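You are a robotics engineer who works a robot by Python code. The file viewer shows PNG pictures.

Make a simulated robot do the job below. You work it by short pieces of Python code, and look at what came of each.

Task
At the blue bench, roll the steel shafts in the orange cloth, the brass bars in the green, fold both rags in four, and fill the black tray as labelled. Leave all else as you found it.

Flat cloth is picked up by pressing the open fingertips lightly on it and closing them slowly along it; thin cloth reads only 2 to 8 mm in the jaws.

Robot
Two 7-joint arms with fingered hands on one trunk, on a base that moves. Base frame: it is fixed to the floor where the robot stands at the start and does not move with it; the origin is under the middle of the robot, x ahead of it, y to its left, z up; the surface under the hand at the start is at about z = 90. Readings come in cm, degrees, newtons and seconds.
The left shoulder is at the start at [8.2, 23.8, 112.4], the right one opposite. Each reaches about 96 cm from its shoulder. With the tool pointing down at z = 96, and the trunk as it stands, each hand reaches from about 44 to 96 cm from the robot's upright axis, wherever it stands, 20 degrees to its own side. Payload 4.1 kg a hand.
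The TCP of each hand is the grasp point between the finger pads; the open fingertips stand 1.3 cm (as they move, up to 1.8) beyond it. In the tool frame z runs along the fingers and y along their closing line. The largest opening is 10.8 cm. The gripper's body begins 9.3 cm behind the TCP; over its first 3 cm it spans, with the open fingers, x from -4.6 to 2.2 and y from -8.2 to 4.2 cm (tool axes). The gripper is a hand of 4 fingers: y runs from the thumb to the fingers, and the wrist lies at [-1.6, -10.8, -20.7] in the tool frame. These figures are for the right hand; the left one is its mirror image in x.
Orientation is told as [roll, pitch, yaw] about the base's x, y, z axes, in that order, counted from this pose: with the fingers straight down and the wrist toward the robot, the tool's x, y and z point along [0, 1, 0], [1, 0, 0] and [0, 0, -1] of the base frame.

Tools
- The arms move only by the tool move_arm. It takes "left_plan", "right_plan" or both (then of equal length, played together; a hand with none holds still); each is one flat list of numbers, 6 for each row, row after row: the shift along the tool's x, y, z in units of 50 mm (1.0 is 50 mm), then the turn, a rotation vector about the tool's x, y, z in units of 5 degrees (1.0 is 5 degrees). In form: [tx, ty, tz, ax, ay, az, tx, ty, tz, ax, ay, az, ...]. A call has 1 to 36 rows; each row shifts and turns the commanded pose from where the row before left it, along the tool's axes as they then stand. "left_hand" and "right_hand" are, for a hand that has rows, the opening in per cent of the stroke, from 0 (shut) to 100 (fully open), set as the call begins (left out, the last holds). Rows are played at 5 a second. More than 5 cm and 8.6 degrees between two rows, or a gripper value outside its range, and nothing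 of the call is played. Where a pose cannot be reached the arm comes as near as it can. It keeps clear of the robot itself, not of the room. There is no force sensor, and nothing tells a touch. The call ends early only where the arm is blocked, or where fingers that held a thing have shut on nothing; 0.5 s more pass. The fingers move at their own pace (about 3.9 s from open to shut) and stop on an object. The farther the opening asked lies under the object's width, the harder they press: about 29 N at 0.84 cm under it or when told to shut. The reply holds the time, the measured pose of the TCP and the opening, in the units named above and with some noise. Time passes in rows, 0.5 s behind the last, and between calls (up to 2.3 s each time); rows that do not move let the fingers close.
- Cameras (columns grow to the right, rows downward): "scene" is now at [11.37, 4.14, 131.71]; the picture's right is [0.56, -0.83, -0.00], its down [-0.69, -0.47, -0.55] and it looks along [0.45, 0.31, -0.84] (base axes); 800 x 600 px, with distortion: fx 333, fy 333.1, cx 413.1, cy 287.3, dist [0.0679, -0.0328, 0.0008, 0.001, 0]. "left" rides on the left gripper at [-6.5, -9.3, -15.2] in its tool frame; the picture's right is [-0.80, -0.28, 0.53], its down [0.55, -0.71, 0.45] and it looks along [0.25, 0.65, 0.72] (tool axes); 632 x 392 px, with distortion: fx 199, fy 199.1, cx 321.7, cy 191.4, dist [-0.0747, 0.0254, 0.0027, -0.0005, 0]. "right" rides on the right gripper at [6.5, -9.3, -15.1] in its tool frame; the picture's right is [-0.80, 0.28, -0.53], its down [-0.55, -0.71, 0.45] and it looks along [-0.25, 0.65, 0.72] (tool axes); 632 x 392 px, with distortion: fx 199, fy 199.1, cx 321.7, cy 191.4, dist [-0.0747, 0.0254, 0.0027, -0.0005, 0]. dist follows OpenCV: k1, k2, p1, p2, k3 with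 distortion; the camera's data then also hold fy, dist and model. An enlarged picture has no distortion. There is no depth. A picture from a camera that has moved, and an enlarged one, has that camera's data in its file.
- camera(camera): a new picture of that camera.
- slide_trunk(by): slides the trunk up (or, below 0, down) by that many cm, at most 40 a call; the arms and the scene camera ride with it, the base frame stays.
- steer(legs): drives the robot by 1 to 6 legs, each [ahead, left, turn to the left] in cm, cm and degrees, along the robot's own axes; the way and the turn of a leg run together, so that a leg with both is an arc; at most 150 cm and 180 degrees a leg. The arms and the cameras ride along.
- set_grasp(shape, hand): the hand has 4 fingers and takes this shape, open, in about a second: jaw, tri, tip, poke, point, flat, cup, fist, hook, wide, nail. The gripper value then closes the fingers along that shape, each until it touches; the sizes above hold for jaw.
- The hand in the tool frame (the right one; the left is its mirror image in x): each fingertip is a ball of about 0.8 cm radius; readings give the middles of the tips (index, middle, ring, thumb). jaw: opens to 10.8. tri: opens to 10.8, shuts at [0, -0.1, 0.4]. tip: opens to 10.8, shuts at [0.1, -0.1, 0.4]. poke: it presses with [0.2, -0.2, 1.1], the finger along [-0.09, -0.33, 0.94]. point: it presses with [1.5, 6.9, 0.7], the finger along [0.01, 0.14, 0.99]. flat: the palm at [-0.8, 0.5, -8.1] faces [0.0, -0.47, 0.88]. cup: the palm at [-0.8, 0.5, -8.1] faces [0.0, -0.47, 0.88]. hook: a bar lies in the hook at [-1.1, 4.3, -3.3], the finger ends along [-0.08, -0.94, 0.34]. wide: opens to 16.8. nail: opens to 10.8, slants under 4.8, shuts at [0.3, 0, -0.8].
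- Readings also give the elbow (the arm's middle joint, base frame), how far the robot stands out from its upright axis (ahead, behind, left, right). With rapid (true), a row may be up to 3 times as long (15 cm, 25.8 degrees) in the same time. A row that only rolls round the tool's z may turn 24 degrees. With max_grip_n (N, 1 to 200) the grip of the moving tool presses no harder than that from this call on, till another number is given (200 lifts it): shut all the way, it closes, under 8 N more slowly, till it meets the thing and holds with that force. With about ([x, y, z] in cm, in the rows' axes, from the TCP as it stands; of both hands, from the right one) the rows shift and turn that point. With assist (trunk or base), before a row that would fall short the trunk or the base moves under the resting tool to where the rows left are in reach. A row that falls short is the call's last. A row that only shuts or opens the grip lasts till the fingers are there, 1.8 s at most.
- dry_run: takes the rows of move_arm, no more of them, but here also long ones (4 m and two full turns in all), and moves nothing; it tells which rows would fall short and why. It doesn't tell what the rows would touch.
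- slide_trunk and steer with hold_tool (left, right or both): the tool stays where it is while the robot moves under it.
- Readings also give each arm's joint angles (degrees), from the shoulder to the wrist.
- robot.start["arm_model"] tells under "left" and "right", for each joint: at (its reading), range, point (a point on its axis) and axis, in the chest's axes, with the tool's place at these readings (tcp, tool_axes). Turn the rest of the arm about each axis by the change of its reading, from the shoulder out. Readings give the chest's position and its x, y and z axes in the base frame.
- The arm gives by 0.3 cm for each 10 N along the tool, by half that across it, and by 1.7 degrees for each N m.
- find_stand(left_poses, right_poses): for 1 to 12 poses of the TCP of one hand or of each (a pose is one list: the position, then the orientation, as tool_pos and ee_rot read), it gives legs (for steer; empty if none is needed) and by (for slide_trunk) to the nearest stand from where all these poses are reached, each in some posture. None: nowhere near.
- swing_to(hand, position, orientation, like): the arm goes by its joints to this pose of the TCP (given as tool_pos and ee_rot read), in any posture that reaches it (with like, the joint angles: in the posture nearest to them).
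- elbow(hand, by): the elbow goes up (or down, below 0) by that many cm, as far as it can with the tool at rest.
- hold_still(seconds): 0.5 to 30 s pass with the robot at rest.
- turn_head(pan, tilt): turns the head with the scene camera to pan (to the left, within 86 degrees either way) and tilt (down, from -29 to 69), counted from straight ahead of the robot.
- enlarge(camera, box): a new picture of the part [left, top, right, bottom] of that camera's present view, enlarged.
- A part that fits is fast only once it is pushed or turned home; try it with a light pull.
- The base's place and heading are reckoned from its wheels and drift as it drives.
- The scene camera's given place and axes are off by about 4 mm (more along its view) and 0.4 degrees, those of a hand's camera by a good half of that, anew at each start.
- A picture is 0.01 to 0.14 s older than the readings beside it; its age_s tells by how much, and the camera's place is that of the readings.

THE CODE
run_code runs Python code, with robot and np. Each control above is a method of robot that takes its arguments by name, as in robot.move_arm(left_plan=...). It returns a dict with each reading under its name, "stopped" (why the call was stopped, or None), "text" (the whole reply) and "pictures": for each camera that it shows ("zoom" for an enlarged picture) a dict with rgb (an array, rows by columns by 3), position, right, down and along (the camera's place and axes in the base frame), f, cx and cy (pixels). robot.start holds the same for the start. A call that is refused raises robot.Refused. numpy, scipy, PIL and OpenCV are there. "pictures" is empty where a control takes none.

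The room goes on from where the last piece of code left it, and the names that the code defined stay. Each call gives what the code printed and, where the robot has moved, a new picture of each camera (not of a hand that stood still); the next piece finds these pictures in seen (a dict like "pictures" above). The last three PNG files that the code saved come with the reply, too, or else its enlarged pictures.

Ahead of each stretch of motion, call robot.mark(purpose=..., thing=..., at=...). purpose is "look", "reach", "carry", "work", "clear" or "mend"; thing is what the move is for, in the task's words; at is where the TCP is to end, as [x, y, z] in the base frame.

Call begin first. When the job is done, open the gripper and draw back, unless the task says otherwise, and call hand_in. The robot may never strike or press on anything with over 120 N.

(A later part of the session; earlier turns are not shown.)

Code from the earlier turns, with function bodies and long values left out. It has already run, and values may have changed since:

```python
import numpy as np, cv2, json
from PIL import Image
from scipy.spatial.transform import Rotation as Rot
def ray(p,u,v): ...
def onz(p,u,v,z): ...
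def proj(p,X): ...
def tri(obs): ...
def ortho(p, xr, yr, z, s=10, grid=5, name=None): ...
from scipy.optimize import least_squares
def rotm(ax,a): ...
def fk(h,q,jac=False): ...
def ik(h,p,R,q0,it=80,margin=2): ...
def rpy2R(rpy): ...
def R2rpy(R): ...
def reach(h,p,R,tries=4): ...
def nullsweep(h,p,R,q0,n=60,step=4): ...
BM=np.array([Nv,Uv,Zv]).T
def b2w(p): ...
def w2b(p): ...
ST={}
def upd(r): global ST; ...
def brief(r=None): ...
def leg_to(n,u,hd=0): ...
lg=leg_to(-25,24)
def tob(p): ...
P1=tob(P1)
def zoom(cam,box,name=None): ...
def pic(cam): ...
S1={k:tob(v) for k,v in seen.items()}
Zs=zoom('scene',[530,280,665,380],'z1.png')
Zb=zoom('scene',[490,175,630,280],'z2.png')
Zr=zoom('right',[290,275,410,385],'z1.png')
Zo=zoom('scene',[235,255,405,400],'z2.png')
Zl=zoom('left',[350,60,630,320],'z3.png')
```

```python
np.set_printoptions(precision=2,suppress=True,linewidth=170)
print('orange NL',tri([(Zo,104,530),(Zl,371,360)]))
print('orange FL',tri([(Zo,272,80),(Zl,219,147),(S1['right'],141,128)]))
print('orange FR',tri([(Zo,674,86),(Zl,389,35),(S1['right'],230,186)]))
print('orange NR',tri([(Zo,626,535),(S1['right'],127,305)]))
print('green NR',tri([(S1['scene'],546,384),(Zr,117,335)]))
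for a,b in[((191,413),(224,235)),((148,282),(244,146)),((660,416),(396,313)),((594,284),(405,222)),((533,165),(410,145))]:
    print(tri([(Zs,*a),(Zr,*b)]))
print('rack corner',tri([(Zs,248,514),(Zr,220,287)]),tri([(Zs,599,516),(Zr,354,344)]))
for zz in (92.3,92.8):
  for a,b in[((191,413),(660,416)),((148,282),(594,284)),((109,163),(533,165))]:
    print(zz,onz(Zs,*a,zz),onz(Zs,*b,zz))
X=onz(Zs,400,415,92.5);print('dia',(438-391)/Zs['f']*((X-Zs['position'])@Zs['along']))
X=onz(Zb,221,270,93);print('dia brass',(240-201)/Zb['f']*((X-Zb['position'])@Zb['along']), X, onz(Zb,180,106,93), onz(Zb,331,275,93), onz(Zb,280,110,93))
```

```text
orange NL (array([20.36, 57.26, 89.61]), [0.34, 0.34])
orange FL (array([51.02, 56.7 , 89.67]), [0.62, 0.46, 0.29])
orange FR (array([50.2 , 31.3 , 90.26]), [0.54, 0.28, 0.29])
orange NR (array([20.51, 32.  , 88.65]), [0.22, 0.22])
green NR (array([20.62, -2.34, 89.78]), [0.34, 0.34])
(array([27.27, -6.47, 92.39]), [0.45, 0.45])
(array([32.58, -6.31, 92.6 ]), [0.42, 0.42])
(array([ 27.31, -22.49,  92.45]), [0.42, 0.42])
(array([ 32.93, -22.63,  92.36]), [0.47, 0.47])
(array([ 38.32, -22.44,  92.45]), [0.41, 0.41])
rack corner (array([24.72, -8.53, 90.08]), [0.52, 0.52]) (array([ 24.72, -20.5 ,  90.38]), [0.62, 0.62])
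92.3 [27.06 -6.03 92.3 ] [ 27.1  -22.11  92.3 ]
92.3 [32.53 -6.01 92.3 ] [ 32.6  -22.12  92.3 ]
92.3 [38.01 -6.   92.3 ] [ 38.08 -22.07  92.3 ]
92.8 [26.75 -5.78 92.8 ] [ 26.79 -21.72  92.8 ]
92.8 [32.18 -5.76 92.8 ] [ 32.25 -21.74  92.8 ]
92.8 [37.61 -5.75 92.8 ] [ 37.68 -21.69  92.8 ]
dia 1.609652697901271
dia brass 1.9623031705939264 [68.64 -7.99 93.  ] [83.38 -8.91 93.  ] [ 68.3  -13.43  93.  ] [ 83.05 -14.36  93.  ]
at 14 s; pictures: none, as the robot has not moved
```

```python
np.set_printoptions(precision=1,suppress=True,linewidth=170)
def Rb(roll=0,pitch=0,yaw=0): return rpy2R([roll,pitch,yaw])   # in bench axes
def chestT(r=None):
    r=r or ST
    C=np.array(r['chest axes']).T;return BM.T@C,w2b(r['chest position'])
def tochest(p,R):
    C,o=chestT();return C.T@(np.array(p,float)-o),C.T@R
qf=np.array(ST['right_joint angles']);qu=qf.copy();qu[4]+=180;qu[5]*=-1;qu[6]+=180
print(fk('right',qf)[0],fk('right',qu)[0])
C,o=chestT()
for name,p,R in[('pick',[27,-14,93],Rb()),('place',[27,44,91],Rb()),('far',[48,34,91],Rb()),('flat',[25,44,93],Rb(0,-15,0))]:
    for nm,q0 in(('flip',qf),('unflip',qu)):
        L=nullsweep('right',*tochest(p,R),q0)
        print(name,nm,len(L))
        for q in L[::max(1,len(L)//4)]: print('    ',q,C@fk('right',q)[2][3]+o)
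```

```text
[54.9 -7.3 -7. ] [ 64.9 -10.5   0.7]
pick flip 59
     [  -1.4   41.3    9.2  114.7 -141.2   76.5 -170. ] [-14.1 -25.6 103.6]
     [   6.5   70.1  -18.3  114.1 -134.6   57.1 -141.9] [-10.3 -35.3 118.5]
     [  33.1   84.9  -56.3  115.7 -137.5   44.4 -119.1] [ -4.3 -36.5 129.9]
     [  65.6   86.1  -96.2  117.2 -145.6   38.3  -99.8] [  0.8 -34.6 136.6]
     [  93.1   77.2 -131.6  119.1 -160.2   35.4  -72.2] [  7.2 -29.9 142.8]
pick unflip 91
     [ 34.9 -21.   56.1 121.7 -11.  -98.8 -50.5] [  4.2  13.7 102.2]
     [  3.4  11.3  10.8 125.5  14.4 -93.1  -0.9] [-11.   -7.8  94.9]
     [  0.5  61.8 -25.4 127.3  25.1 -64.3  51.4] [-13.1 -33.  112.8]
     [ 37.3  86.5 -81.6 126.2  10.8 -44.1  91.9] [ -4.5 -36.6 130.5]
     [  84.5   82.  -141.2  121.3  -10.7  -36.2  128. ] [  3.7 -32.7 139.9]
place flip 39
     [  59.5    0.5  -66.2   83.9 -162.    94.5  -97.6] [ 16.8   8.8 112.7]
     [  75.7    2.2  -82.9   80.6 -143.7   85.3  -81.3] [ 20.6  10.8 121.6]
     [  92.3   -0.7 -100.9   77.8 -126.2   71.5  -67.9] [ 21.   15.4 130.6]
     [ 108.1   -8.  -118.6   75.7 -109.1   54.6  -58.2] [ 17.7  21.9 137.8]
     [ 122.2  -18.5 -135.1   74.5  -90.2   36.4  -54.1] [ 11.5  28.5 141.5]
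place unflip 58
     [ 23.  -21.  -51.5  81.1 -26.6 -90.9  57.5] [ -2.8  17.2 100.3]
     [ 44.5  -4.9 -72.3  88.1   3.2 -98.2  85.4] [  9.7   9.9 104.8]
     [ 70.9   3.1 -95.4  94.3  31.4 -89.5 115.3] [ 19.7   9.1 118.1]
     [  99.8   -2.  -119.7   97.1   51.4  -65.6  141. ] [ 20.5  17.  134.3]
     [ 125.7  -19.2 -141.2   97.3   60.2  -33.9  165.3] [ 10.5  29.1 142.8]
far flip 40
     [ 103.    -1.6 -145.    50.5  -73.6   27.   -97.7] [ 20.8  16.3 135.7]
     [  95.4    5.5 -122.3   50.5  -98.4   39.4  -96.4] [ 22.5  11.5 133. ]
     [  84.1   10.8  -96.    52.4 -121.5   52.8 -102.3] [ 23.1   6.9 127.7]
     [  71.1   11.2  -69.4   55.4 -142.8   64.3 -113.2] [ 21.6   4.2 120.7]
far unflip 55
     [ 43.1 -21.  -14.   56.7 -24.2 -69.9  38.2] [  7.3  17.9 106.8]
     [ 48.7  -3.7 -45.3  62.9   2.2 -75.3  58.5] [ 12.8   9.3 107.7]
     [ 63.7  10.  -76.7  69.2  27.5 -70.3  82.5] [ 19.4   3.5 115.6]
     [  84.    12.6 -109.3   73.1   47.6  -54.5  105.4] [ 23.2   5.3 127.4]
     [ 102.3    2.2 -141.3   74.4   61.4  -31.5  127.6] [ 21.7  14.1 136.2]
flat flip 28
     [  72.1   -0.4  -83.6   91.1 -162.    99.7  -76.1] [ 19.4  11.6 119.1]
     [  85.6   -2.6  -95.    88.2 -147.5   92.5  -62.2] [ 20.4  15.4 126.5]
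     [  99.1   -7.3 -106.6   85.7 -133.9   82.2  -50.1] [ 18.8  20.2 133.2]
     [ 112.5  -14.2 -117.7   83.7 -121.1   69.5  -40.1] [ 14.7  25.7 138.5]
flat unflip 56
     [ 12.8 -20.6 -57.9  85.  -45.8 -82.8  59.6] [-8.2 16.5 98.3]
     [  38.5   -6.   -77.7   91.   -17.1 -100.    85.8] [  6.4   9.8 102.2]
     [  65.3    0.2  -98.    97.7   13.1 -102.3  117.1] [ 17.6   9.8 114.5]
     [  94.7   -4.2 -117.8  102.3   38.9  -87.3  147. ] [ 20.1  17.4 130.7]
at 14 s; pictures: none, as the robot has not moved
```

```python
from scipy.spatial.transform import Slerp
CMD={}
def meas(h,r=None):
    r=r or ST
    return w2b(r[h+'_tool_pos']),BM.T@rpy2R(r[h+'_ee_rot'])
def sync(*hs):
    for h in hs or('left','right'): CMD[h]=meas(h)
def mark(purpose,thing,p): robot.mark(purpose=purpose,thing=thing,at=[round(float(x),1) for x in b2w(p)])
def mkplan(W,v=22,w=38,smooth=0.4,dur=None):
    # W: {hand:[(p,R or None),...]} equal lengths; v,dur per segment
    n=len(next(iter(W.values())));vs=np.broadcast_to(v,n);K={}
    for h,L in W.items():
        P=[CMD[h][0]];Rr=[CMD[h][1]]
        for p,R in L:
            P.append(P[-1] if p is None else np.array(p,float));Rr.append(Rr[-1] if R is None else R)
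        K[h]=(np.array(P),Rot.from_matrix(np.array(Rr)))
    T=[0]
    for i in range(n):
        t=max(max(np.linalg.norm(P[i+1]-P[i])/vs[i],np.degrees((Rr[i].inv()*Rr[i+1]).magnitude())/w) for P,Rr in K.values())
        if dur is not None and dur[i]: t=max(t,dur[i])
        T.append(T[-1]+max(t,1e-3))
    T=np.array(T);tot=T[-1]+smooth;N=max(1,int(np.ceil(tot/0.2-1e-6)));out={}
    for h,(P,Rr) in K.items():
        sl=Slerp(T,Rr);poses=[]
        for k in range(1,N+1):
            tt=np.clip(tot*k/N-np.linspace(0,smooth,21),0,T[-1])
            poses.append((np.array([np.interp(tt,T,P[:,j]).mean() for j in range(3)]),sl(tt).mean().as_matrix()))
        out[h]=poses
    return out
def torows(h,poses):
    p,R=CMD[h];rows=[]
    for p2,R2 in poses:
        rows+=list(R.T@(p2-p)/5)+list(np.degrees(Rot.from_matrix(R.T@R2).as_rotvec())/5);p,R=p2,R2
    return [float(round(x,5)) for x in rows]
TIPLOG=[]
def play(pl,lh=None,rh=None,dry=False,quiet=False,**kw):
    N=len(next(iter(pl.values())))
    if dry:
        r=robot.dry_run(**{h+'_plan':torows(h,P[::-1][::int(np.ceil(N/36))][::-1]) for h,P in pl.items()});print(N,'rows:',r['text']);return r
    for a in range(0,N,36):
        args={h+'_plan':torows(h,P[a:a+36]) for h,P in pl.items()}
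        if lh is not None: args['left_hand']=float(lh)
        if rh is not None: args['right_hand']=float(rh)
        r=upd(robot.move_arm(**args,**kw))
        for h,P in pl.items():
            CMD[h]=P[a:a+36][-1];TIPLOG.append((h,r[h+'_shape'],r[h+'_opening'],r[h+'_fingertips']))
        if r['stopped']: 
            print('STOPPED',r['text']);raise RuntimeError('stopped')
    for h in pl:
        p,R=meas(h);e=p-CMD[h][0];ea=np.degrees(Rot.from_matrix(R@CMD[h][1].T).as_rotvec())
        if not quiet: print(h,'t',r['time'],'at',np.round(p,2).tolist(),'err',np.round(e,2).tolist(),np.round(ea,1).tolist(),'open',r[h+'_opening'],'elb',w2b(r[h+'_elbow']),'q',np.round(r[h+'_joint angles']).astype(int).tolist())
        if np.linalg.norm(e)>1.5: print('LARGE ERROR',r['text']);raise RuntimeError('off')
    return r
def go(left=None,right=None,lh=None,rh=None,v=22,w=38,smooth=0.4,dur=None,dry=False,**kw):
    W={h:L for h,L in(('left',left),('right',right)) if L}
    return play(mkplan(W,v,w,smooth,dur),lh,rh,dry,**kw)
def still(hs,n,lh=None,rh=None,**kw):
    return play({h:[CMD[h]]*n for h in hs},lh,rh,**kw)
def pc(cm): return float(np.clip(cm/10.8*100,0,100))
def tips(h):
    p,R=meas(h);return np.array(ST[h+'_fingertips'])@R.T+p
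def swing(h,p,R,like=None):
    a=dict(hand=h,position=b2w(p).tolist(),orientation=R2rpy(BM@R).tolist())
    if like is not None:a['like']=[float(x) for x in like]
    upd(robot.swing_to(**a));CMD[h]=(np.array(p,float),R);brief()
sync()
L=nullsweep('right',*tochest([27.1,-14.1,104],Rb()),qu)
qq=min(L,key=lambda q:abs((C@fk('right',q)[2][3]+o)[2]-112));print(qq)
mark('reach','steel shaft',[27.1,-14.1,104])
swing('right',[27.1,-14.1,104],Rb(),like=qq)
```

```text
[  4.1  59.7  -8.9 136.5  38.9 -82.6  44.9]
t 18.8 stopped None | robot n,u,hd [-23.7  23.9] 0.5 out [62.0, 29.0, 54.0, 65.0] chest z 132.03
  left nuz [29.32, 65.43, 108.98] rpy [0.  0.2 0.4] open 10.74 jaw q [16.3, 35.9, 10.0, 131.3, 36.8, -108.1, 20.6] elb [ -3.5  70.3 103.7]
  right nuz [27.12, -14.09, 103.97] rpy [ 0.  -0.2 -0. ] open 10.81 jaw q [3.7, 60.0, -8.7, 136.9, 38.7, -82.3, 45.2] elb [-11.2 -32.6 112.8]
at 19 s; pictures: scene, right
```

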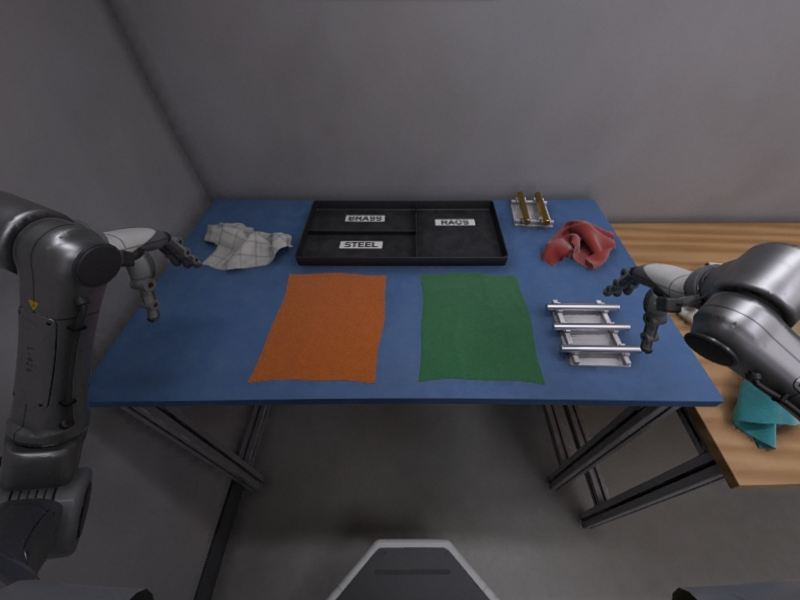

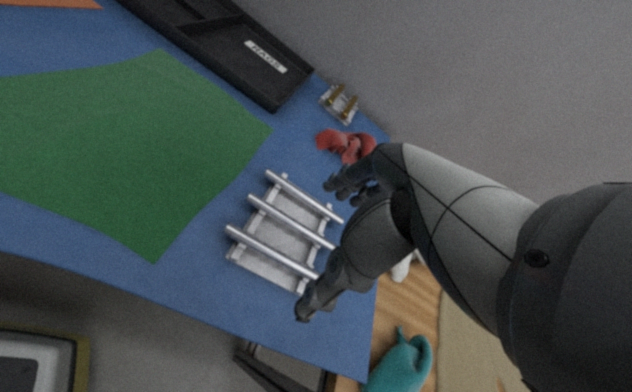

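```python
Zr2=zoom('right',[205,155,365,310],'z1.png')
Zg2=zoom('right',[100,20,330,280],'z2.png')
mark('reach','steel shaft',[27.1,-14.1,96.3])
go(right=[([27.1,-14.1,96.3],Rb())],rh=pc(3.2),dur=[2.0])
print(ST['right_fingertips'])
Zr3=zoom('right',[190,130,400,340],'z3.png')
```

```text
right t 21.7 at [27.11, -14.12, 96.31] err [0.01, -0.02, 0.01] [0.0, 0.0, -0.0] open 3.26 elb [-13.6 -30.5 109.1] q [-1, 54, -14, 131, 29, -74, 42]
[[0.92, 2.24, 0.43], [-0.98, 2.35, 0.42], [-2.66, 2.4, -0.03], [-0.13, -2.35, 0.28]]
at 22 s; pictures: scene, right, z1.png, z2.png, z3.png
```

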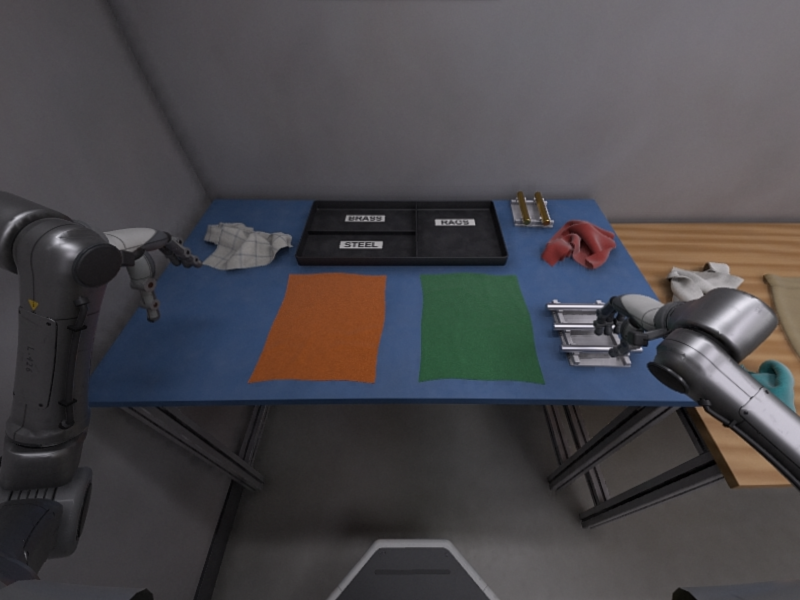

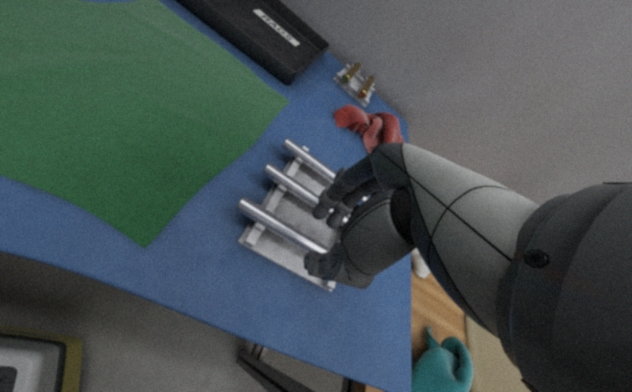

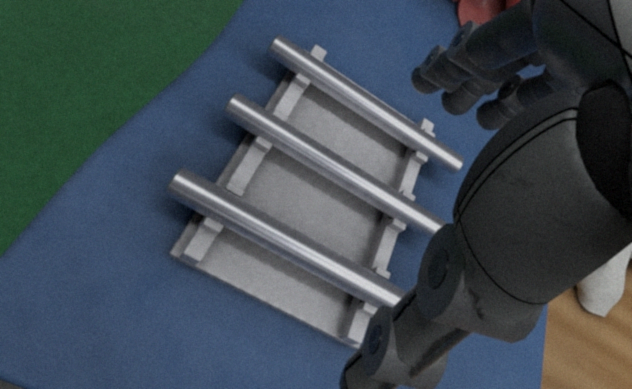

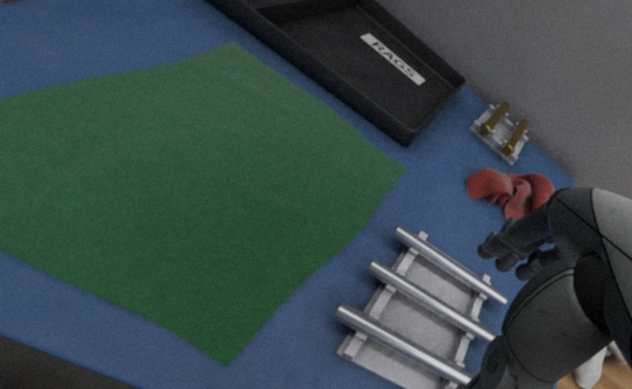

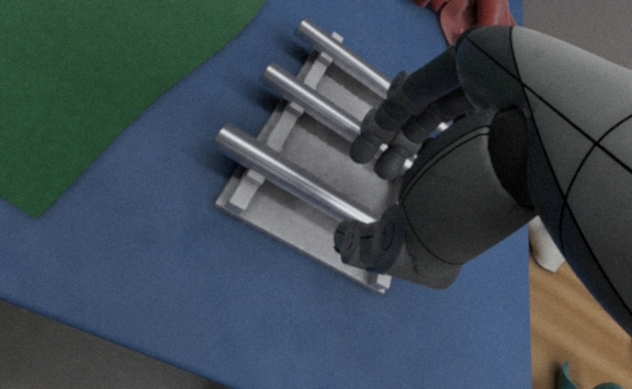

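```python
np.set_printoptions(precision=2,suppress=True,linewidth=170)
Zg=zoom('scene',[405,255,560,400],'z1.png')
Zh=zoom('scene',[560,280,680,370],'z2.png')
im=Image.fromarray(Zr3['rgb']).resize((1264,778),Image.LANCZOS);im.save('z3.png')
print(proj(Zh,tips('right')),proj(Zr3,tips('right'))*2)
```

```text
[[270.37 331.66]
 [331.93 328.96]
 [393.4  319.49]
 [365.23 460.2 ]] [[708.9  294.49]
 [763.04 325.84]
 [817.49 348.67]
 [689.63 460.24]]
at 22 s; pictures: z1.png, z2.png, z3.png
```

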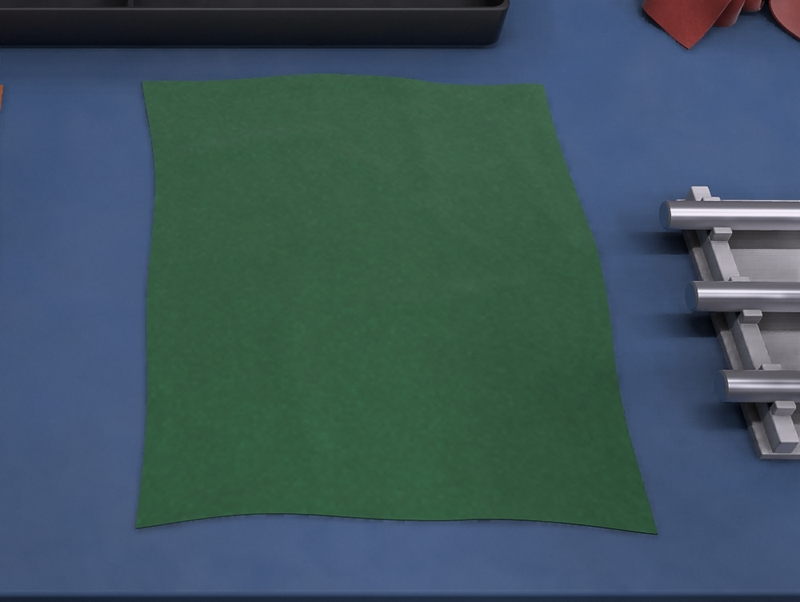

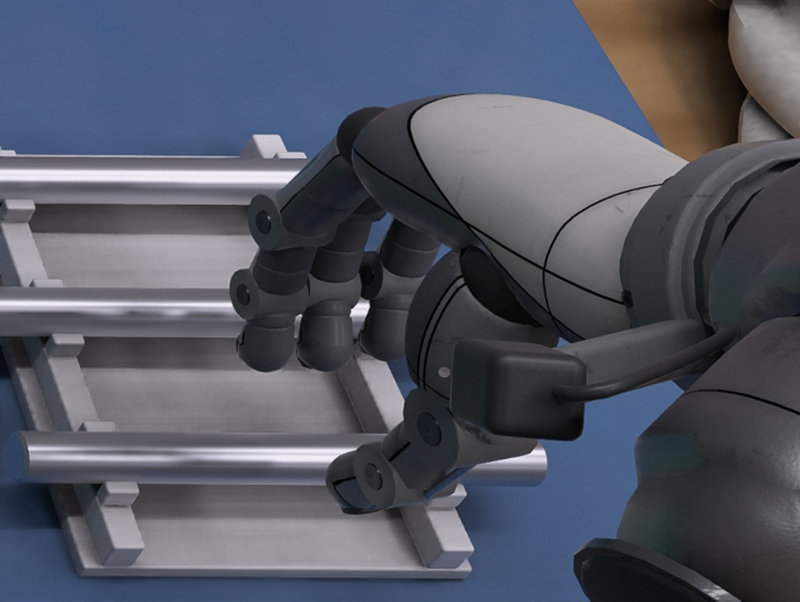

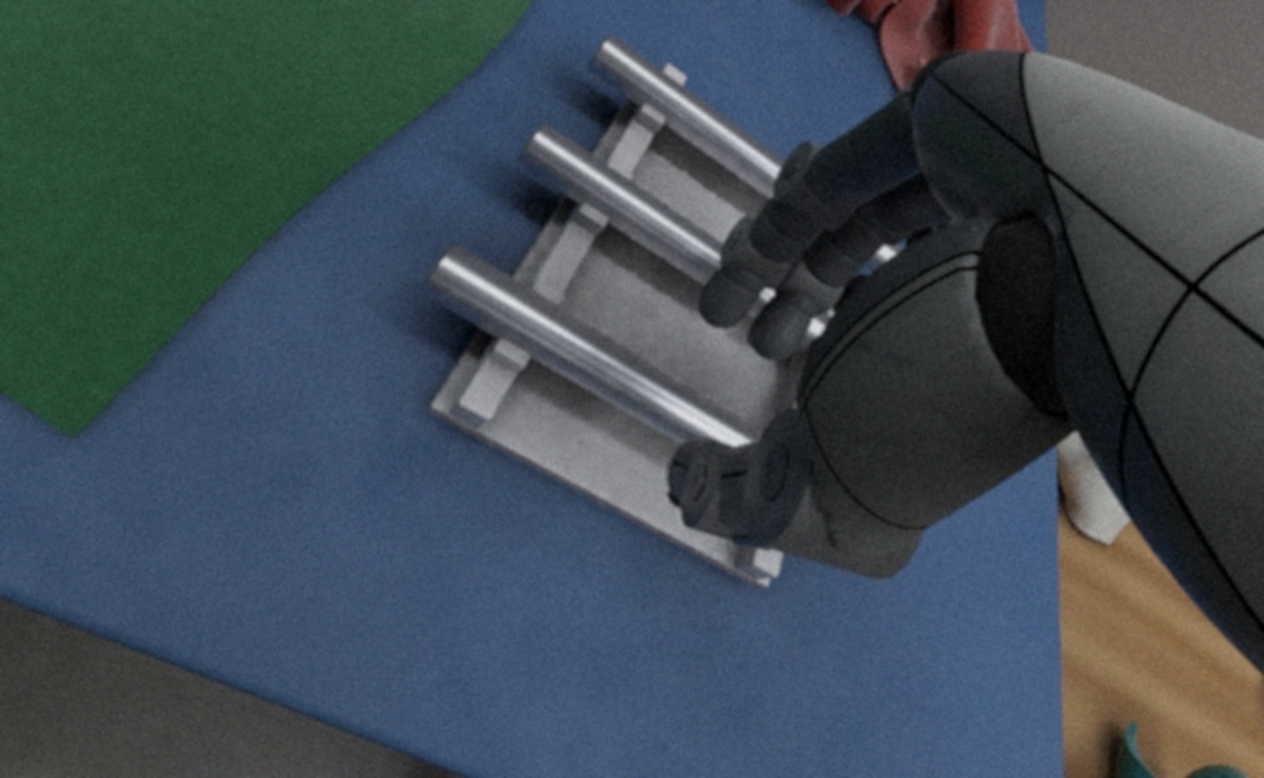

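```python
CAL={c:np.zeros(6) for c in('scene','right','left')}
def cal(p,cam,x=None):
    x=CAL[cam] if x is None else x
    Rm=np.array([p['right'],p['down'],p['along']]).T
    q=dict(p);q['position']=p['position']+Rm@x[:3];R2=Rm@Rot.from_rotvec(np.radians(x[3:])).as_matrix()
    q['right'],q['down'],q['along']=R2.T;return q
T3=tips('right').copy()
OBS=[ # name, cam, pic,u,v,sigma px
('oNL','scene',Zo,104,530,1.5),('oNL','left',Zl,371,360,1.5),
('oFL','scene',Zo,272,80,1.5),('oFL','left',Zl,219,147,1.5),('oFL','right',S1['right'],141,128,1),
('oFR','scene',Zo,674,86,1.5),('oFR','left',Zl,389,35,1.5),('oFR','right',S1['right'],230,186,1),
('oNR','scene',Zo,626,535,1.5),('oNR','right',S1['right'],127,305,1),
('gNR','scene',Zg,658,534,1.5),('gNR','right',Zr,117,335,1.5),('gNR','right',Zg2,227,366,1.5),('gNR','right',Zr3,37.5,219,1.5),
('gFR','scene',Zg,543,85,1.5),('gFR','right',Zg2,407,171,1.5),
('gFL','scene',Zg,142,82,1.5),('gFL','right',Zg2,233,42,1.5),('gFL','right',S1['right'],261,205,1),('gFL','left',S1['left'],528,49,1.5),
('gNL','scene',Zg,136,527,1.5),('gNL','right',S1['right'],179,323,1),
('rNL','scene',Zs,248,514,2),('rNL','right',Zr,220,287,1.5),('rNL','right',Zr2,170,253,1.5),('rNL','right',Zr3,215.5,203,1.5),
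('rNR','scene',Zs,599,514,2),('rNR','right',Zr,354,344,1.5),('rNR','right',Zr3,384,292,1.5),
('s1L','scene',Zs,191,413,2),('s1L','right',Zr,224,235,2),('s1L','right',Zr2,175,183,2),('s1L','right',Zr3,220,136,2),
('s2L','scene',Zs,148,282,2),('s2L','right',Zr,244,146,2),('s2L','right',Zr2,232,105,2),('s2L','right',Zr3,267,72,2),
('s3L','scene',Zs,109,163,2),('s3L','right',Zr2,275,46,2),('s3L','right',Zr3,301,27,2),
('s1R','scene',Zs,660,416,2),('s1R','right',Zr,396,313,2),
('s3R','scene',Zs,533,165,2),('s3R','right',Zr,410,145,2),('s3R','right',Zr2,458,164,2),
]
FIX=[(T3[0],'scene',Zh,264,344,4),(T3[1],'scene',Zh,325,342,4),(T3[2],'scene',Zh,386,333,4),(T3[0],'right',Zr3,363.5,148.5,3),(T3[1],'right',Zr3,389.5,165,3)]
FLAT=['oNL','oFL','oFR','oNR','gNR','gFR','gFL','gNL']
def bundle():
    names=sorted({o_[0] for o_ in OBS});X0=np.array([tri([(o_[2],o_[3],o_[4]) for o_ in OBS if o_[0]==n])[0] for n in names])
    cams=list(CAL)
    def res(x):
        c={k:x[6*i:6*i+6] for i,k in enumerate(cams)};X=dict(zip(names,x[19:].reshape(-1,3)));r=[]
        for n,cam,p,u,v,s in OBS:
            sg=np.hypot(s,p['f']*0.0015);r+=list((proj(cal(p,cam,c[cam]),X[n])[0]-[u,v])/sg)
        for P,cam,p,u,v,s in FIX: r+=list((proj(cal(p,cam,c[cam]),P)[0]-[u,v])/s)
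        for k in cams:
            f=1 if k=='scene' else .6;r+=list(c[k]/(f*np.array([.3,.3,.5,.3,.3,.3])))
        r+=[(X[n][2]-x[18])/0.04 for n in FLAT]
        return np.array(r)
    sol=least_squares(res,np.r_[np.zeros(18),89.7,X0.ravel()],loss='soft_l1')
    for i,k in enumerate(cams): CAL[k]=sol.x[6*i:6*i+6]
    cov=np.linalg.inv(sol.jac.T@sol.jac)
    print(CAL,'cloth z',sol.x[18],'+-',np.sqrt(cov[18,18]),'rms',np.sqrt(np.mean(sol.fun**2)))
    return dict(zip(names,sol.x[19:].reshape(-1,3)))
PT=bundle()
for k,v in PT.items():print(k,v)
```

```text
{'scene': array([ 0.12, -0.31,  0.07,  0.12,  0.11,  0.1 ]), 'right': array([-0.41, -0.09, -0.07,  0.07, -0.07,  0.05]), 'left': array([ 0.06,  0.15,  0.14, -0.16, -0.02,  0.05])} cloth z 90.06263646791646 +- 0.22143955547595368 rms 0.4874378447881396
gFL [50.84 22.58 90.07]
gFR [50.71 -2.53 90.06]
gNL [20.84 23.11 90.06]
gNR [20.63 -2.07 90.06]
oFL [50.81 56.67 90.06]
oFR [50.39 31.35 90.07]
oNL [20.51 57.18 90.06]
oNR [20.43 31.92 90.06]
rNL [24.76 -8.21 90.43]
rNR [ 24.75 -20.06  90.66]
s1L [27.36 -6.37 92.42]
s1R [ 27.39 -22.33  92.54]
s2L [32.87 -6.37 92.48]
s3L [38.63 -6.44 92.21]
s3R [ 38.36 -22.17  92.65]
at 22 s; pictures: none, as the robot has not moved
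```

```python
def zoom(cam,box,name=None):
    p=robot.enlarge(camera=cam,box=[int(round(b)) for b in box])['pictures']['zoom']
    if name: Image.fromarray(p['rgb']).save(name)
    return cal(tob(p),cam)
def pic(cam): return cal(tob(robot.camera(camera=cam)['pictures'][cam]),cam)
def zat(cam,P,w,name=None):
    p=pic(cam);u,v=proj(p,P)[0];H,W=p['rgb'].shape[:2];hh=w*H/W
    u=np.clip(u,w/2,W-w/2);v=np.clip(v,hh/2,H-hh/2)
    return zoom(cam,[u-w/2,v-hh/2,u+w/2,v+hh/2],name)
g=np.array([27.37,-14.35,92.72])
mark('reach','steel shaft',g)
go(right=[(g,Rb())],v=8)
still(['right'],4,rh=0,max_grip_n=20)
print(ST['right_fingertips'])
mark('carry','steel shaft',[32.3,44.3,91.4])
go(right=[(g+[0,0,3.5],Rb())],v=8)
print(ST['right_fingertips'])
zat('scene',g+[0,0,3],130,'z1.png');zat('right',g+[0,0,3],220,'z2.png');
go(right=[([30,5,99],Rb()),([32.3,44.3,96],Rb()),([32.3,44.3,91.4],Rb())],dry=True);
```

```text
right t 22.9 at [27.29, -14.33, 92.72] err [-0.08, 0.02, 0.0] [0.0, 0.0, -0.0] open 3.26 elb [-14.54 -29.49 107.7 ] q [-2, 52, -16, 127, 26, -70, 40]
right t 25.6 at [27.33, -14.36, 92.66] err [-0.04, -0.01, -0.06] [0.0, 0.0, 0.1] open 1.43 elb [-14.54 -29.49 107.7 ] q [-2, 52, -16, 127, 26, -70, 40]
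[[0.89, 1.47, 0.41], [-0.87, 1.57, 0.36], [-2.69, 1.64, 0.04], [0.11, -1.13, 0.18]]
right t 27.1 at [27.34, -14.39, 96.14] err [-0.03, -0.04, -0.08] [0.1, -0.0, -0.1] open 1.39 elb [-13.61 -30.52 109.1 ] q [-1, 54, -14, 130, 29, -74, 42]
[[0.74, 1.49, 0.42], [-0.9, 1.4, 0.34], [-2.77, 1.48, -0.01], [0.11, -1.13, 0.18]]
17 rows: every row is in reach
right fingertips at the last pose, as now bent (base frame): [[18.7, 53.2, 91.0], [19.2, 51.6, 91.0], [19.8, 49.7, 91.4], [16.4, 51.7, 91.2]]
at 27 s; pictures: scene, right, z1.png, z2.png
```

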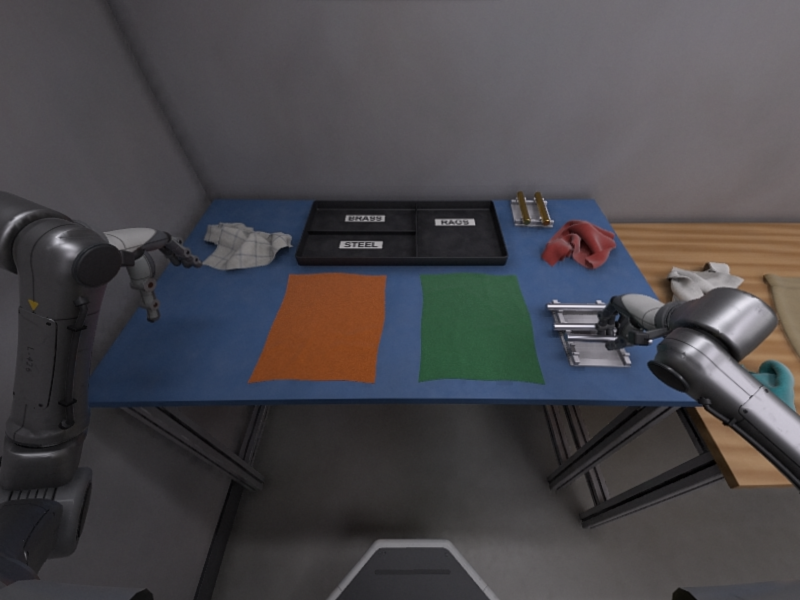

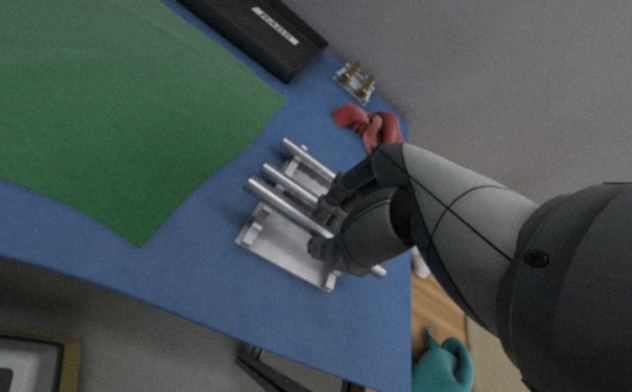

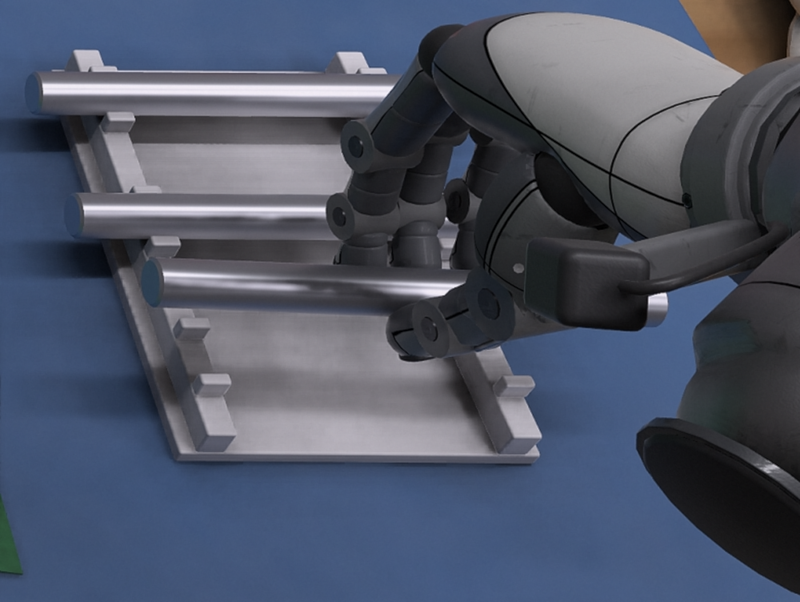

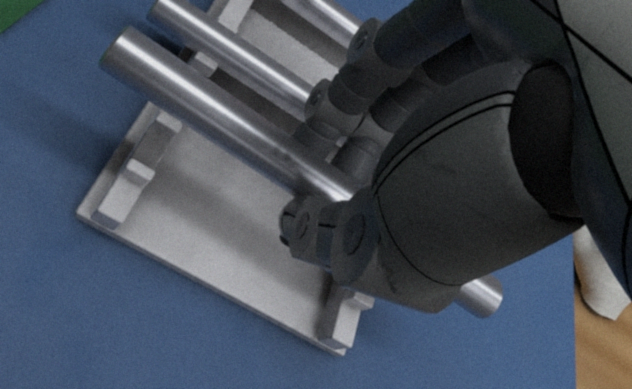

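```python
a=zat('scene',g+[0,0,3],130);b=zat('right',g+[0,0,3],220)
L_,e1=tri([(a,152,284),(b,116,48)]);R_,e2=tri([(a,657,309),(b,490,299)])
print(L_,e1,R_,e2,'tcp',meas('right')[0]);print(tips('right'))
print('s2L',tri([(a,74,216),(b,158,6)]),onz(a,74,216,92.5),'s3L',onz(a,34,94,92.5))
print('rack',tri([(a,176,457),(b,77,213)]),tri([(a,539,458),(b,346,350)]))
print(onz(cal(Zs,'scene'),148,282,92.5),onz(cal(Zs,'scene'),109,163,92.5),onz(cal(Zs,'scene'),248,514,90.4),onz(a,176,457,90.4))
```

```text
[27.77 -6.35 95.99] [0.01, 0.01] [ 27.36 -22.67  95.5 ] [0.11, 0.11] tcp [ 27.34 -14.39  96.14]
[[ 28.83 -13.65  95.72]
 [ 28.74 -15.29  95.8 ]
 [ 28.81 -17.16  96.15]
 [ 26.21 -14.27  95.96]]
s2L (array([32.97, -6.35, 92.37]), [0.02, 0.02]) [32.9 -6.3 92.5] s3L [38.37 -6.3  92.5 ]
rack (array([24.85, -8.27, 90.07]), [0.01, 0.01]) (array([ 25.39, -20.99,  89.16]), [0.03, 0.03])
[32.9  -6.28 92.5 ] [38.4  -6.29 92.5 ] [24.73 -8.14 90.4 ] [24.65 -8.1  90.4 ]
at 27 s; pictures: 042_zoom.png, 044_zoom.png
```

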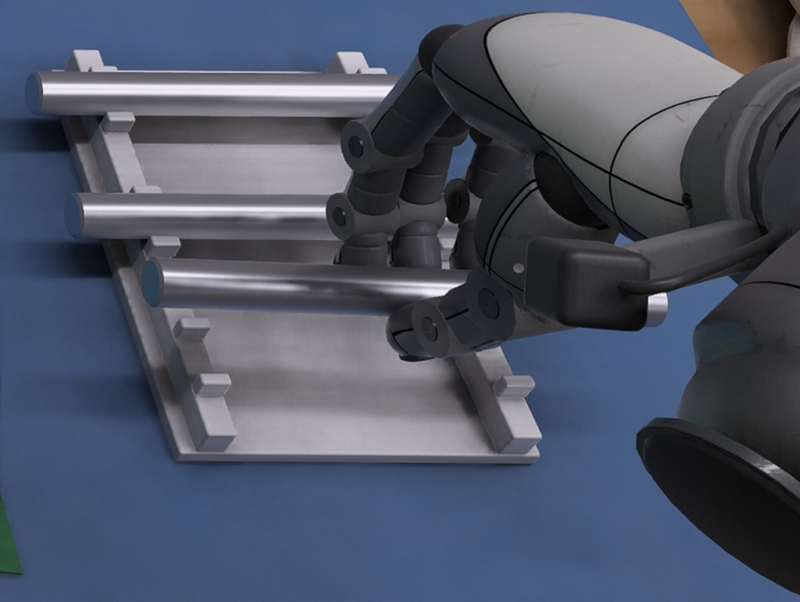

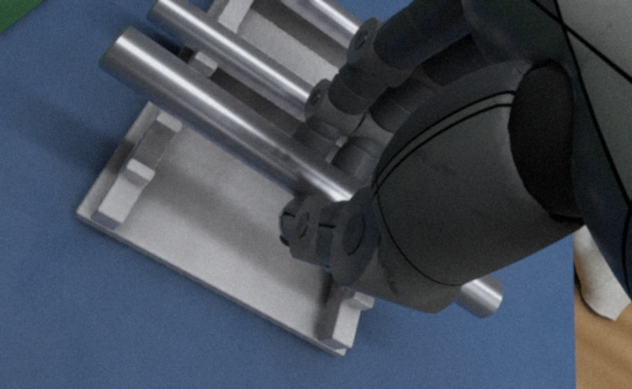

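```python
Rp=Rb(0,0,1.7)
pl1=np.array([32.1,44.4,91.38])
mark('carry','steel shaft',pl1)
go(right=[([29,-8,98],None),([32.1,40,96.5],Rp),(pl1+[0,0,2.5],Rp),(pl1,Rp)],v=[22,22,15,5])
zat('right',pl1,220,'z2.png')
mark('clear','steel shaft',pl1+[0,0,4])
still(['right'],2,rh=pc(2.3))
go(right=[(pl1+[0,0,4],Rp)],v=10)
a=zat('scene',pl1,170,'z1.png');b=zat('right',pl1,300,'z3.png')
```

```text
right t 32.2 at [32.09, 44.38, 91.41] err [-0.01, -0.02, 0.03] [0.0, -0.1, -0.2] open 1.36 elb [ 14.94   8.81 110.2 ] q [56, 0, -77, 85, 16, -91, 91]
right t 33.8 at [32.1, 44.39, 91.4] err [0.0, -0.01, 0.02] [0.1, -0.1, -0.2] open 2.21 elb [ 14.94   8.81 110.1 ] q [56, 0, -77, 85, 16, -91, 91]
right t 34.9 at [32.13, 44.36, 95.44] err [0.03, -0.04, 0.06] [0.1, -0.1, -0.2] open 2.31 elb [ 15.83   8.96 111.3 ] q [58, 0, -74, 88, 17, -96, 89]
at 35 s; pictures: scene, right, z2.png, z1.png, z3.png
```

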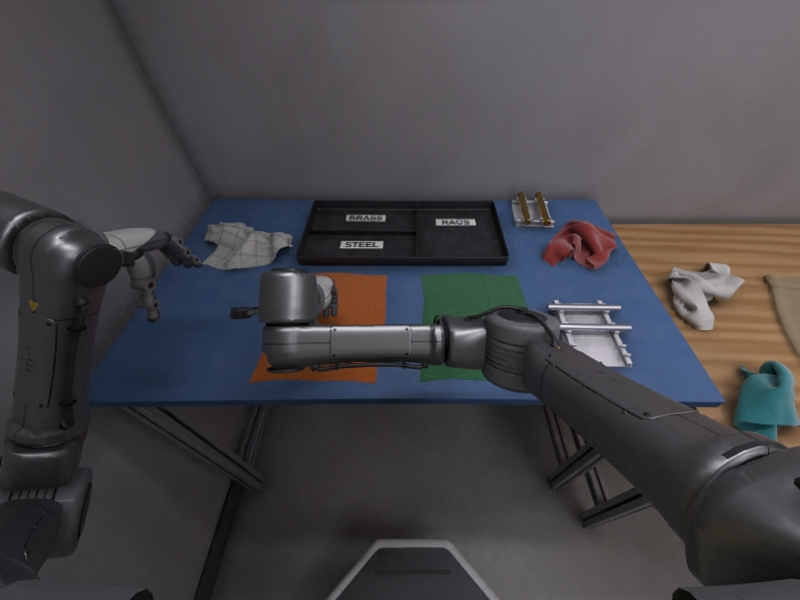

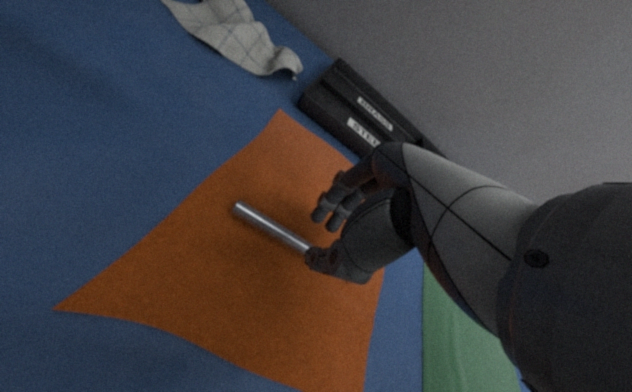

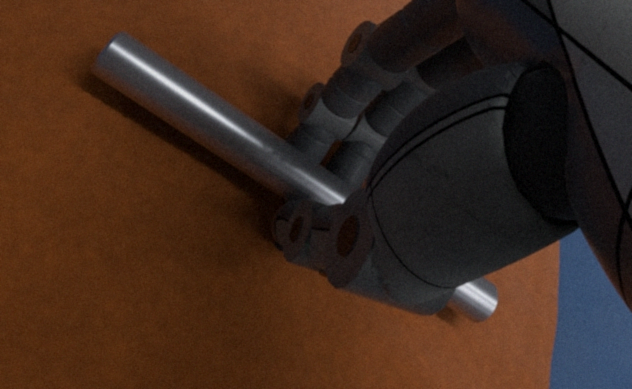

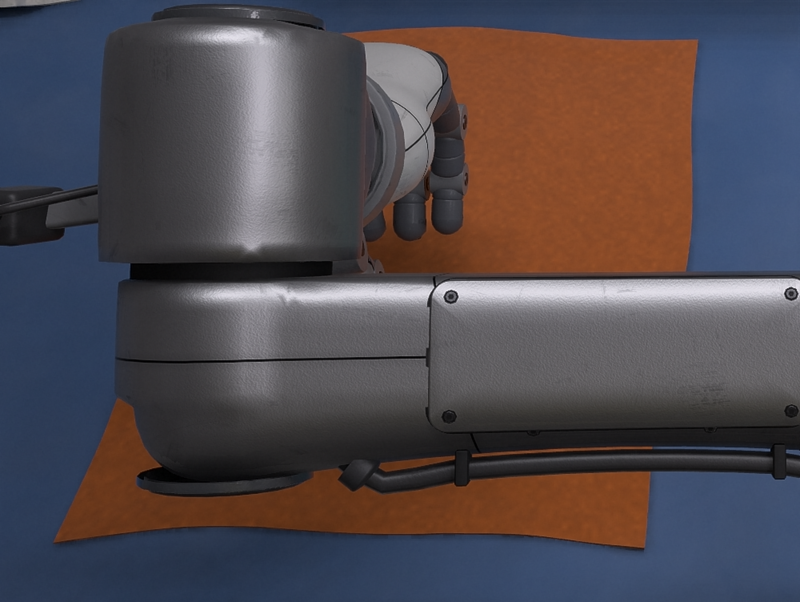

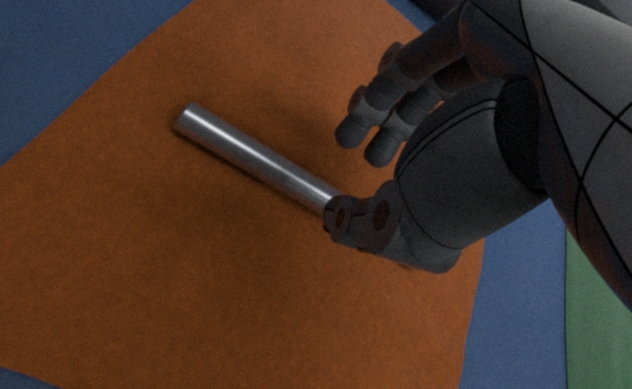

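```python
print(onz(b,184,119,90.86))
g=np.array([32.8,-14.35,92.62])
mark('reach','steel shaft',g)
go(right=[([32.5,30,97.5],None),(g+[0,3,5],Rb()),(g+[0,0,3],Rb()),(g,Rb())],rh=pc(3.0),v=[22,22,15,7])
a=zat('scene',[30,44,91],170,'z1.png')
still(['right'],1,rh=0)
mark('carry','steel shaft',[28.5,44.4,91.4])
go(right=[(g+[0,0,3.5],Rb())],v=10)
a2=zat('scene',g+[0,0,3],130,'z2.png');b2=zat('right',g+[0,0,3],220,'z3.png');print(tips('right'))
```

```text
[31.85 52.24 90.86]
right t 39.6 at [32.78, -14.42, 92.66] err [-0.02, -0.07, 0.04] [0.2, 0.1, 0.1] open 2.89 elb [ -5.24 -35.25 121.8 ] q [22, 74, -52, 119, 26, -51, 68]
right t 41.3 at [32.81, -14.42, 92.57] err [0.01, -0.07, -0.05] [0.2, 0.1, 0.2] open 1.22 elb [ -5.24 -35.25 121.7 ] q [22, 74, -52, 119, 26, -51, 67]
right t 42.6 at [32.77, -14.36, 96.16] err [-0.03, -0.01, 0.04] [0.2, 0.0, 0.1] open 1.12 elb [ -5.23 -35.89 124.1 ] q [23, 78, -50, 123, 30, -53, 67]
[[ 34.17 -13.44  95.72]
 [ 34.2  -15.31  95.73]
 [ 34.28 -17.14  96.14]
 [ 31.65 -14.29  95.85]]
at 43 s; pictures: scene, right, z1.png, z2.png, z3.png
```

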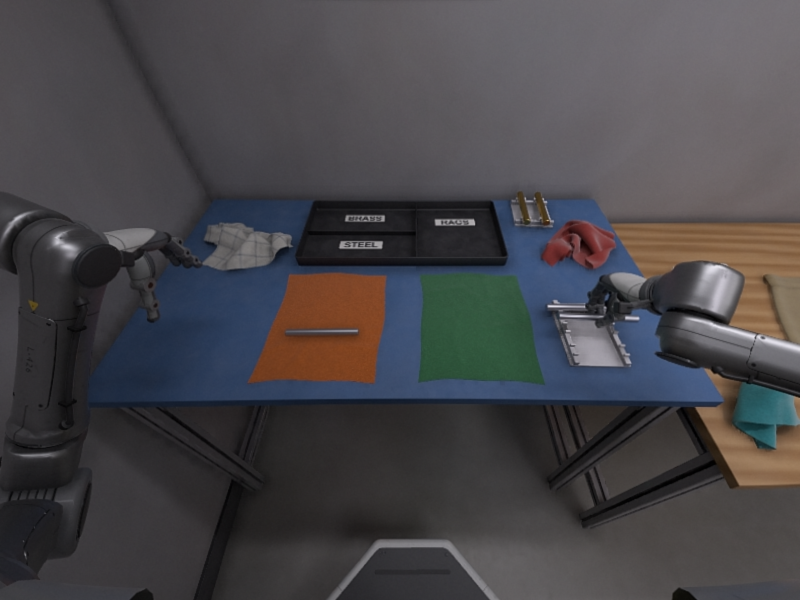

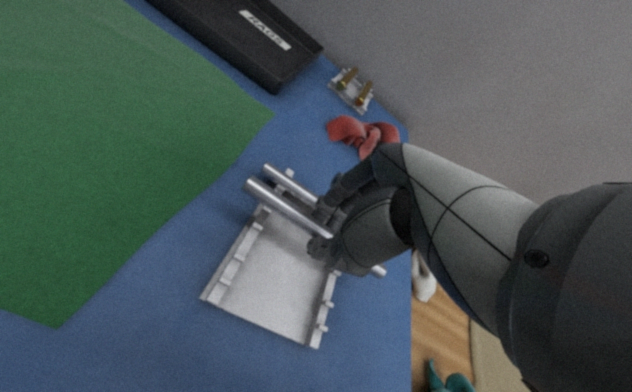

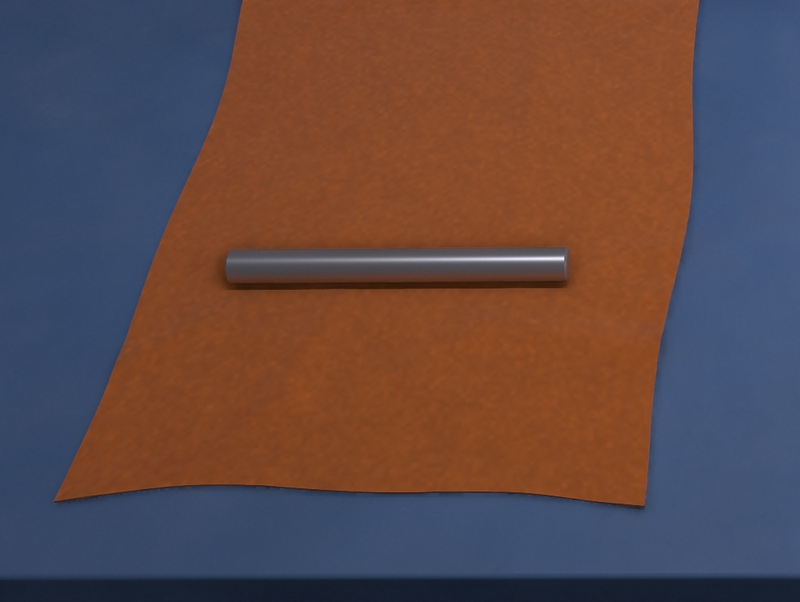

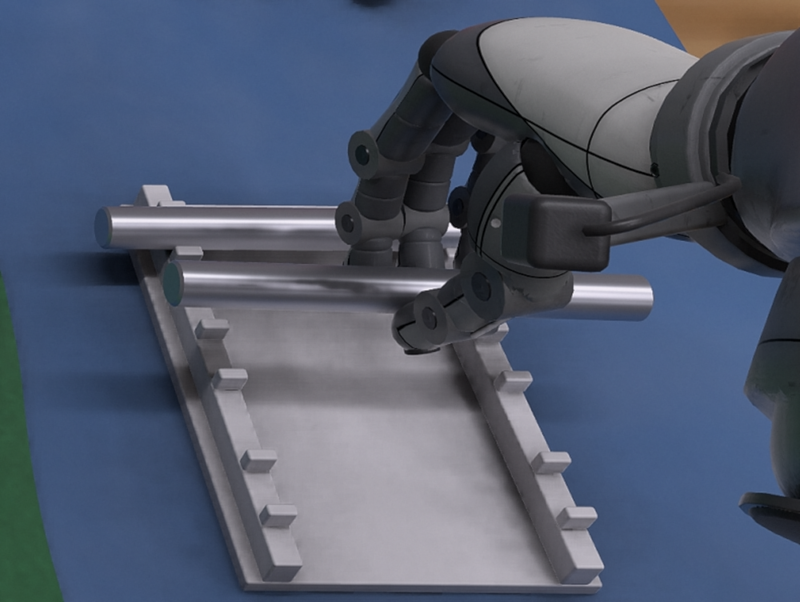

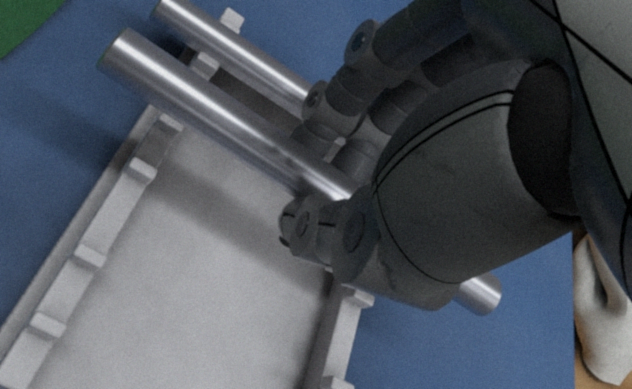

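```python
print(onz(a,228,266,90.86),onz(a,568,264,90.86))
print(tri([(a2,173,284),(b2,114,50)]),tri([(a2,645,298),(b2,487,295)]))
Rp=Rb(0,0,1.2)
pl2=np.array([28.1,44.4,91.38])
mark('carry','steel shaft',pl2)
go(right=[([31,-6,98],None),([28.1,40,96.5],Rp),(pl2+[0,0,2.8],Rp),(pl2,Rp)],v=[22,22,15,5])
g=np.array([38.3,-14.35,92.62])
mark('clear','steel shaft',pl2+[0,0,4])
still(['right'],1,rh=pc(2.2))
go(right=[(pl2+[0,0,3.5],Rp)],v=12)
b=zat('right',pl2,300,'z3.png')
mark('reach','steel shaft',g)
go(right=[([31,30,97.5],None),(g+[-0.5,3,5],Rb()),(g+[0,0,3],Rb()),(g,Rb())],rh=pc(3.0),v=[22,22,15,7])
a=zat('scene',[30,44,91],170,'z1.png')
still(['right'],1,rh=0)
mark('carry','steel shaft',[24.5,44.4,91.4])
go(right=[(g+[0,0,3.5],Rb())],v=10)
a2=zat('scene',g+[0,0,3],130,'z2.png');b2=zat('right',g+[0,0,3],220,'z3.png');print(tips('right'))
```

```text
[32.03 52.48 90.86] [32.26 36.43 90.86]
(array([33.05, -6.29, 96.05]), [0.02, 0.02]) (array([ 32.98, -22.67,  95.49]), [0.03, 0.03])
right t 47.7 at [28.06, 44.44, 91.49] err [-0.04, 0.04, 0.11] [0.0, 0.0, -0.0] open 1.19 elb [ 14.76   8.56 109.8 ] q [56, 0, -80, 91, 16, -96, 96]
right t 48.8 at [28.07, 44.37, 91.51] err [-0.03, -0.03, 0.13] [0.0, 0.0, -0.0] open 2.07 elb [ 14.82   8.43 109.8 ] q [56, 0, -80, 91, 16, -96, 96]
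right t 50.0 at [28.08, 44.38, 94.97] err [-0.02, -0.02, 0.09] [0.1, 0.0, -0.0] open 2.35 elb [ 15.42   8.66 110.7 ] q [57, 0, -77, 94, 17, -100, 95]
right t 55.0 at [38.25, -14.42, 92.67] err [-0.05, -0.07, 0.05] [0.2, 0.1, -0.0] open 3.09 elb [ -0.97 -33.67 121.7 ] q [31, 71, -57, 111, 32, -50, 64]
right t 56.9 at [38.26, -14.37, 92.57] err [-0.04, -0.02, -0.05] [0.2, 0.1, 0.1] open 1.05 elb [ -0.97 -33.67 121.6 ] q [31, 71, -57, 111, 32, -50, 64]
right t 58.2 at [38.29, -14.4, 96.13] err [-0.01, -0.05, 0.01] [0.2, 0.1, -0.0] open 1.02 elb [ -0.96 -34.3  123.8 ] q [33, 74, -56, 114, 36, -52, 64]
[[ 39.58 -13.5   95.78]
 [ 39.56 -15.29  95.64]
 [ 39.71 -17.15  96.07]
 [ 37.12 -14.44  95.81]]
at 58 s; pictures: scene, right, z1.png, z2.png, z3.png
```

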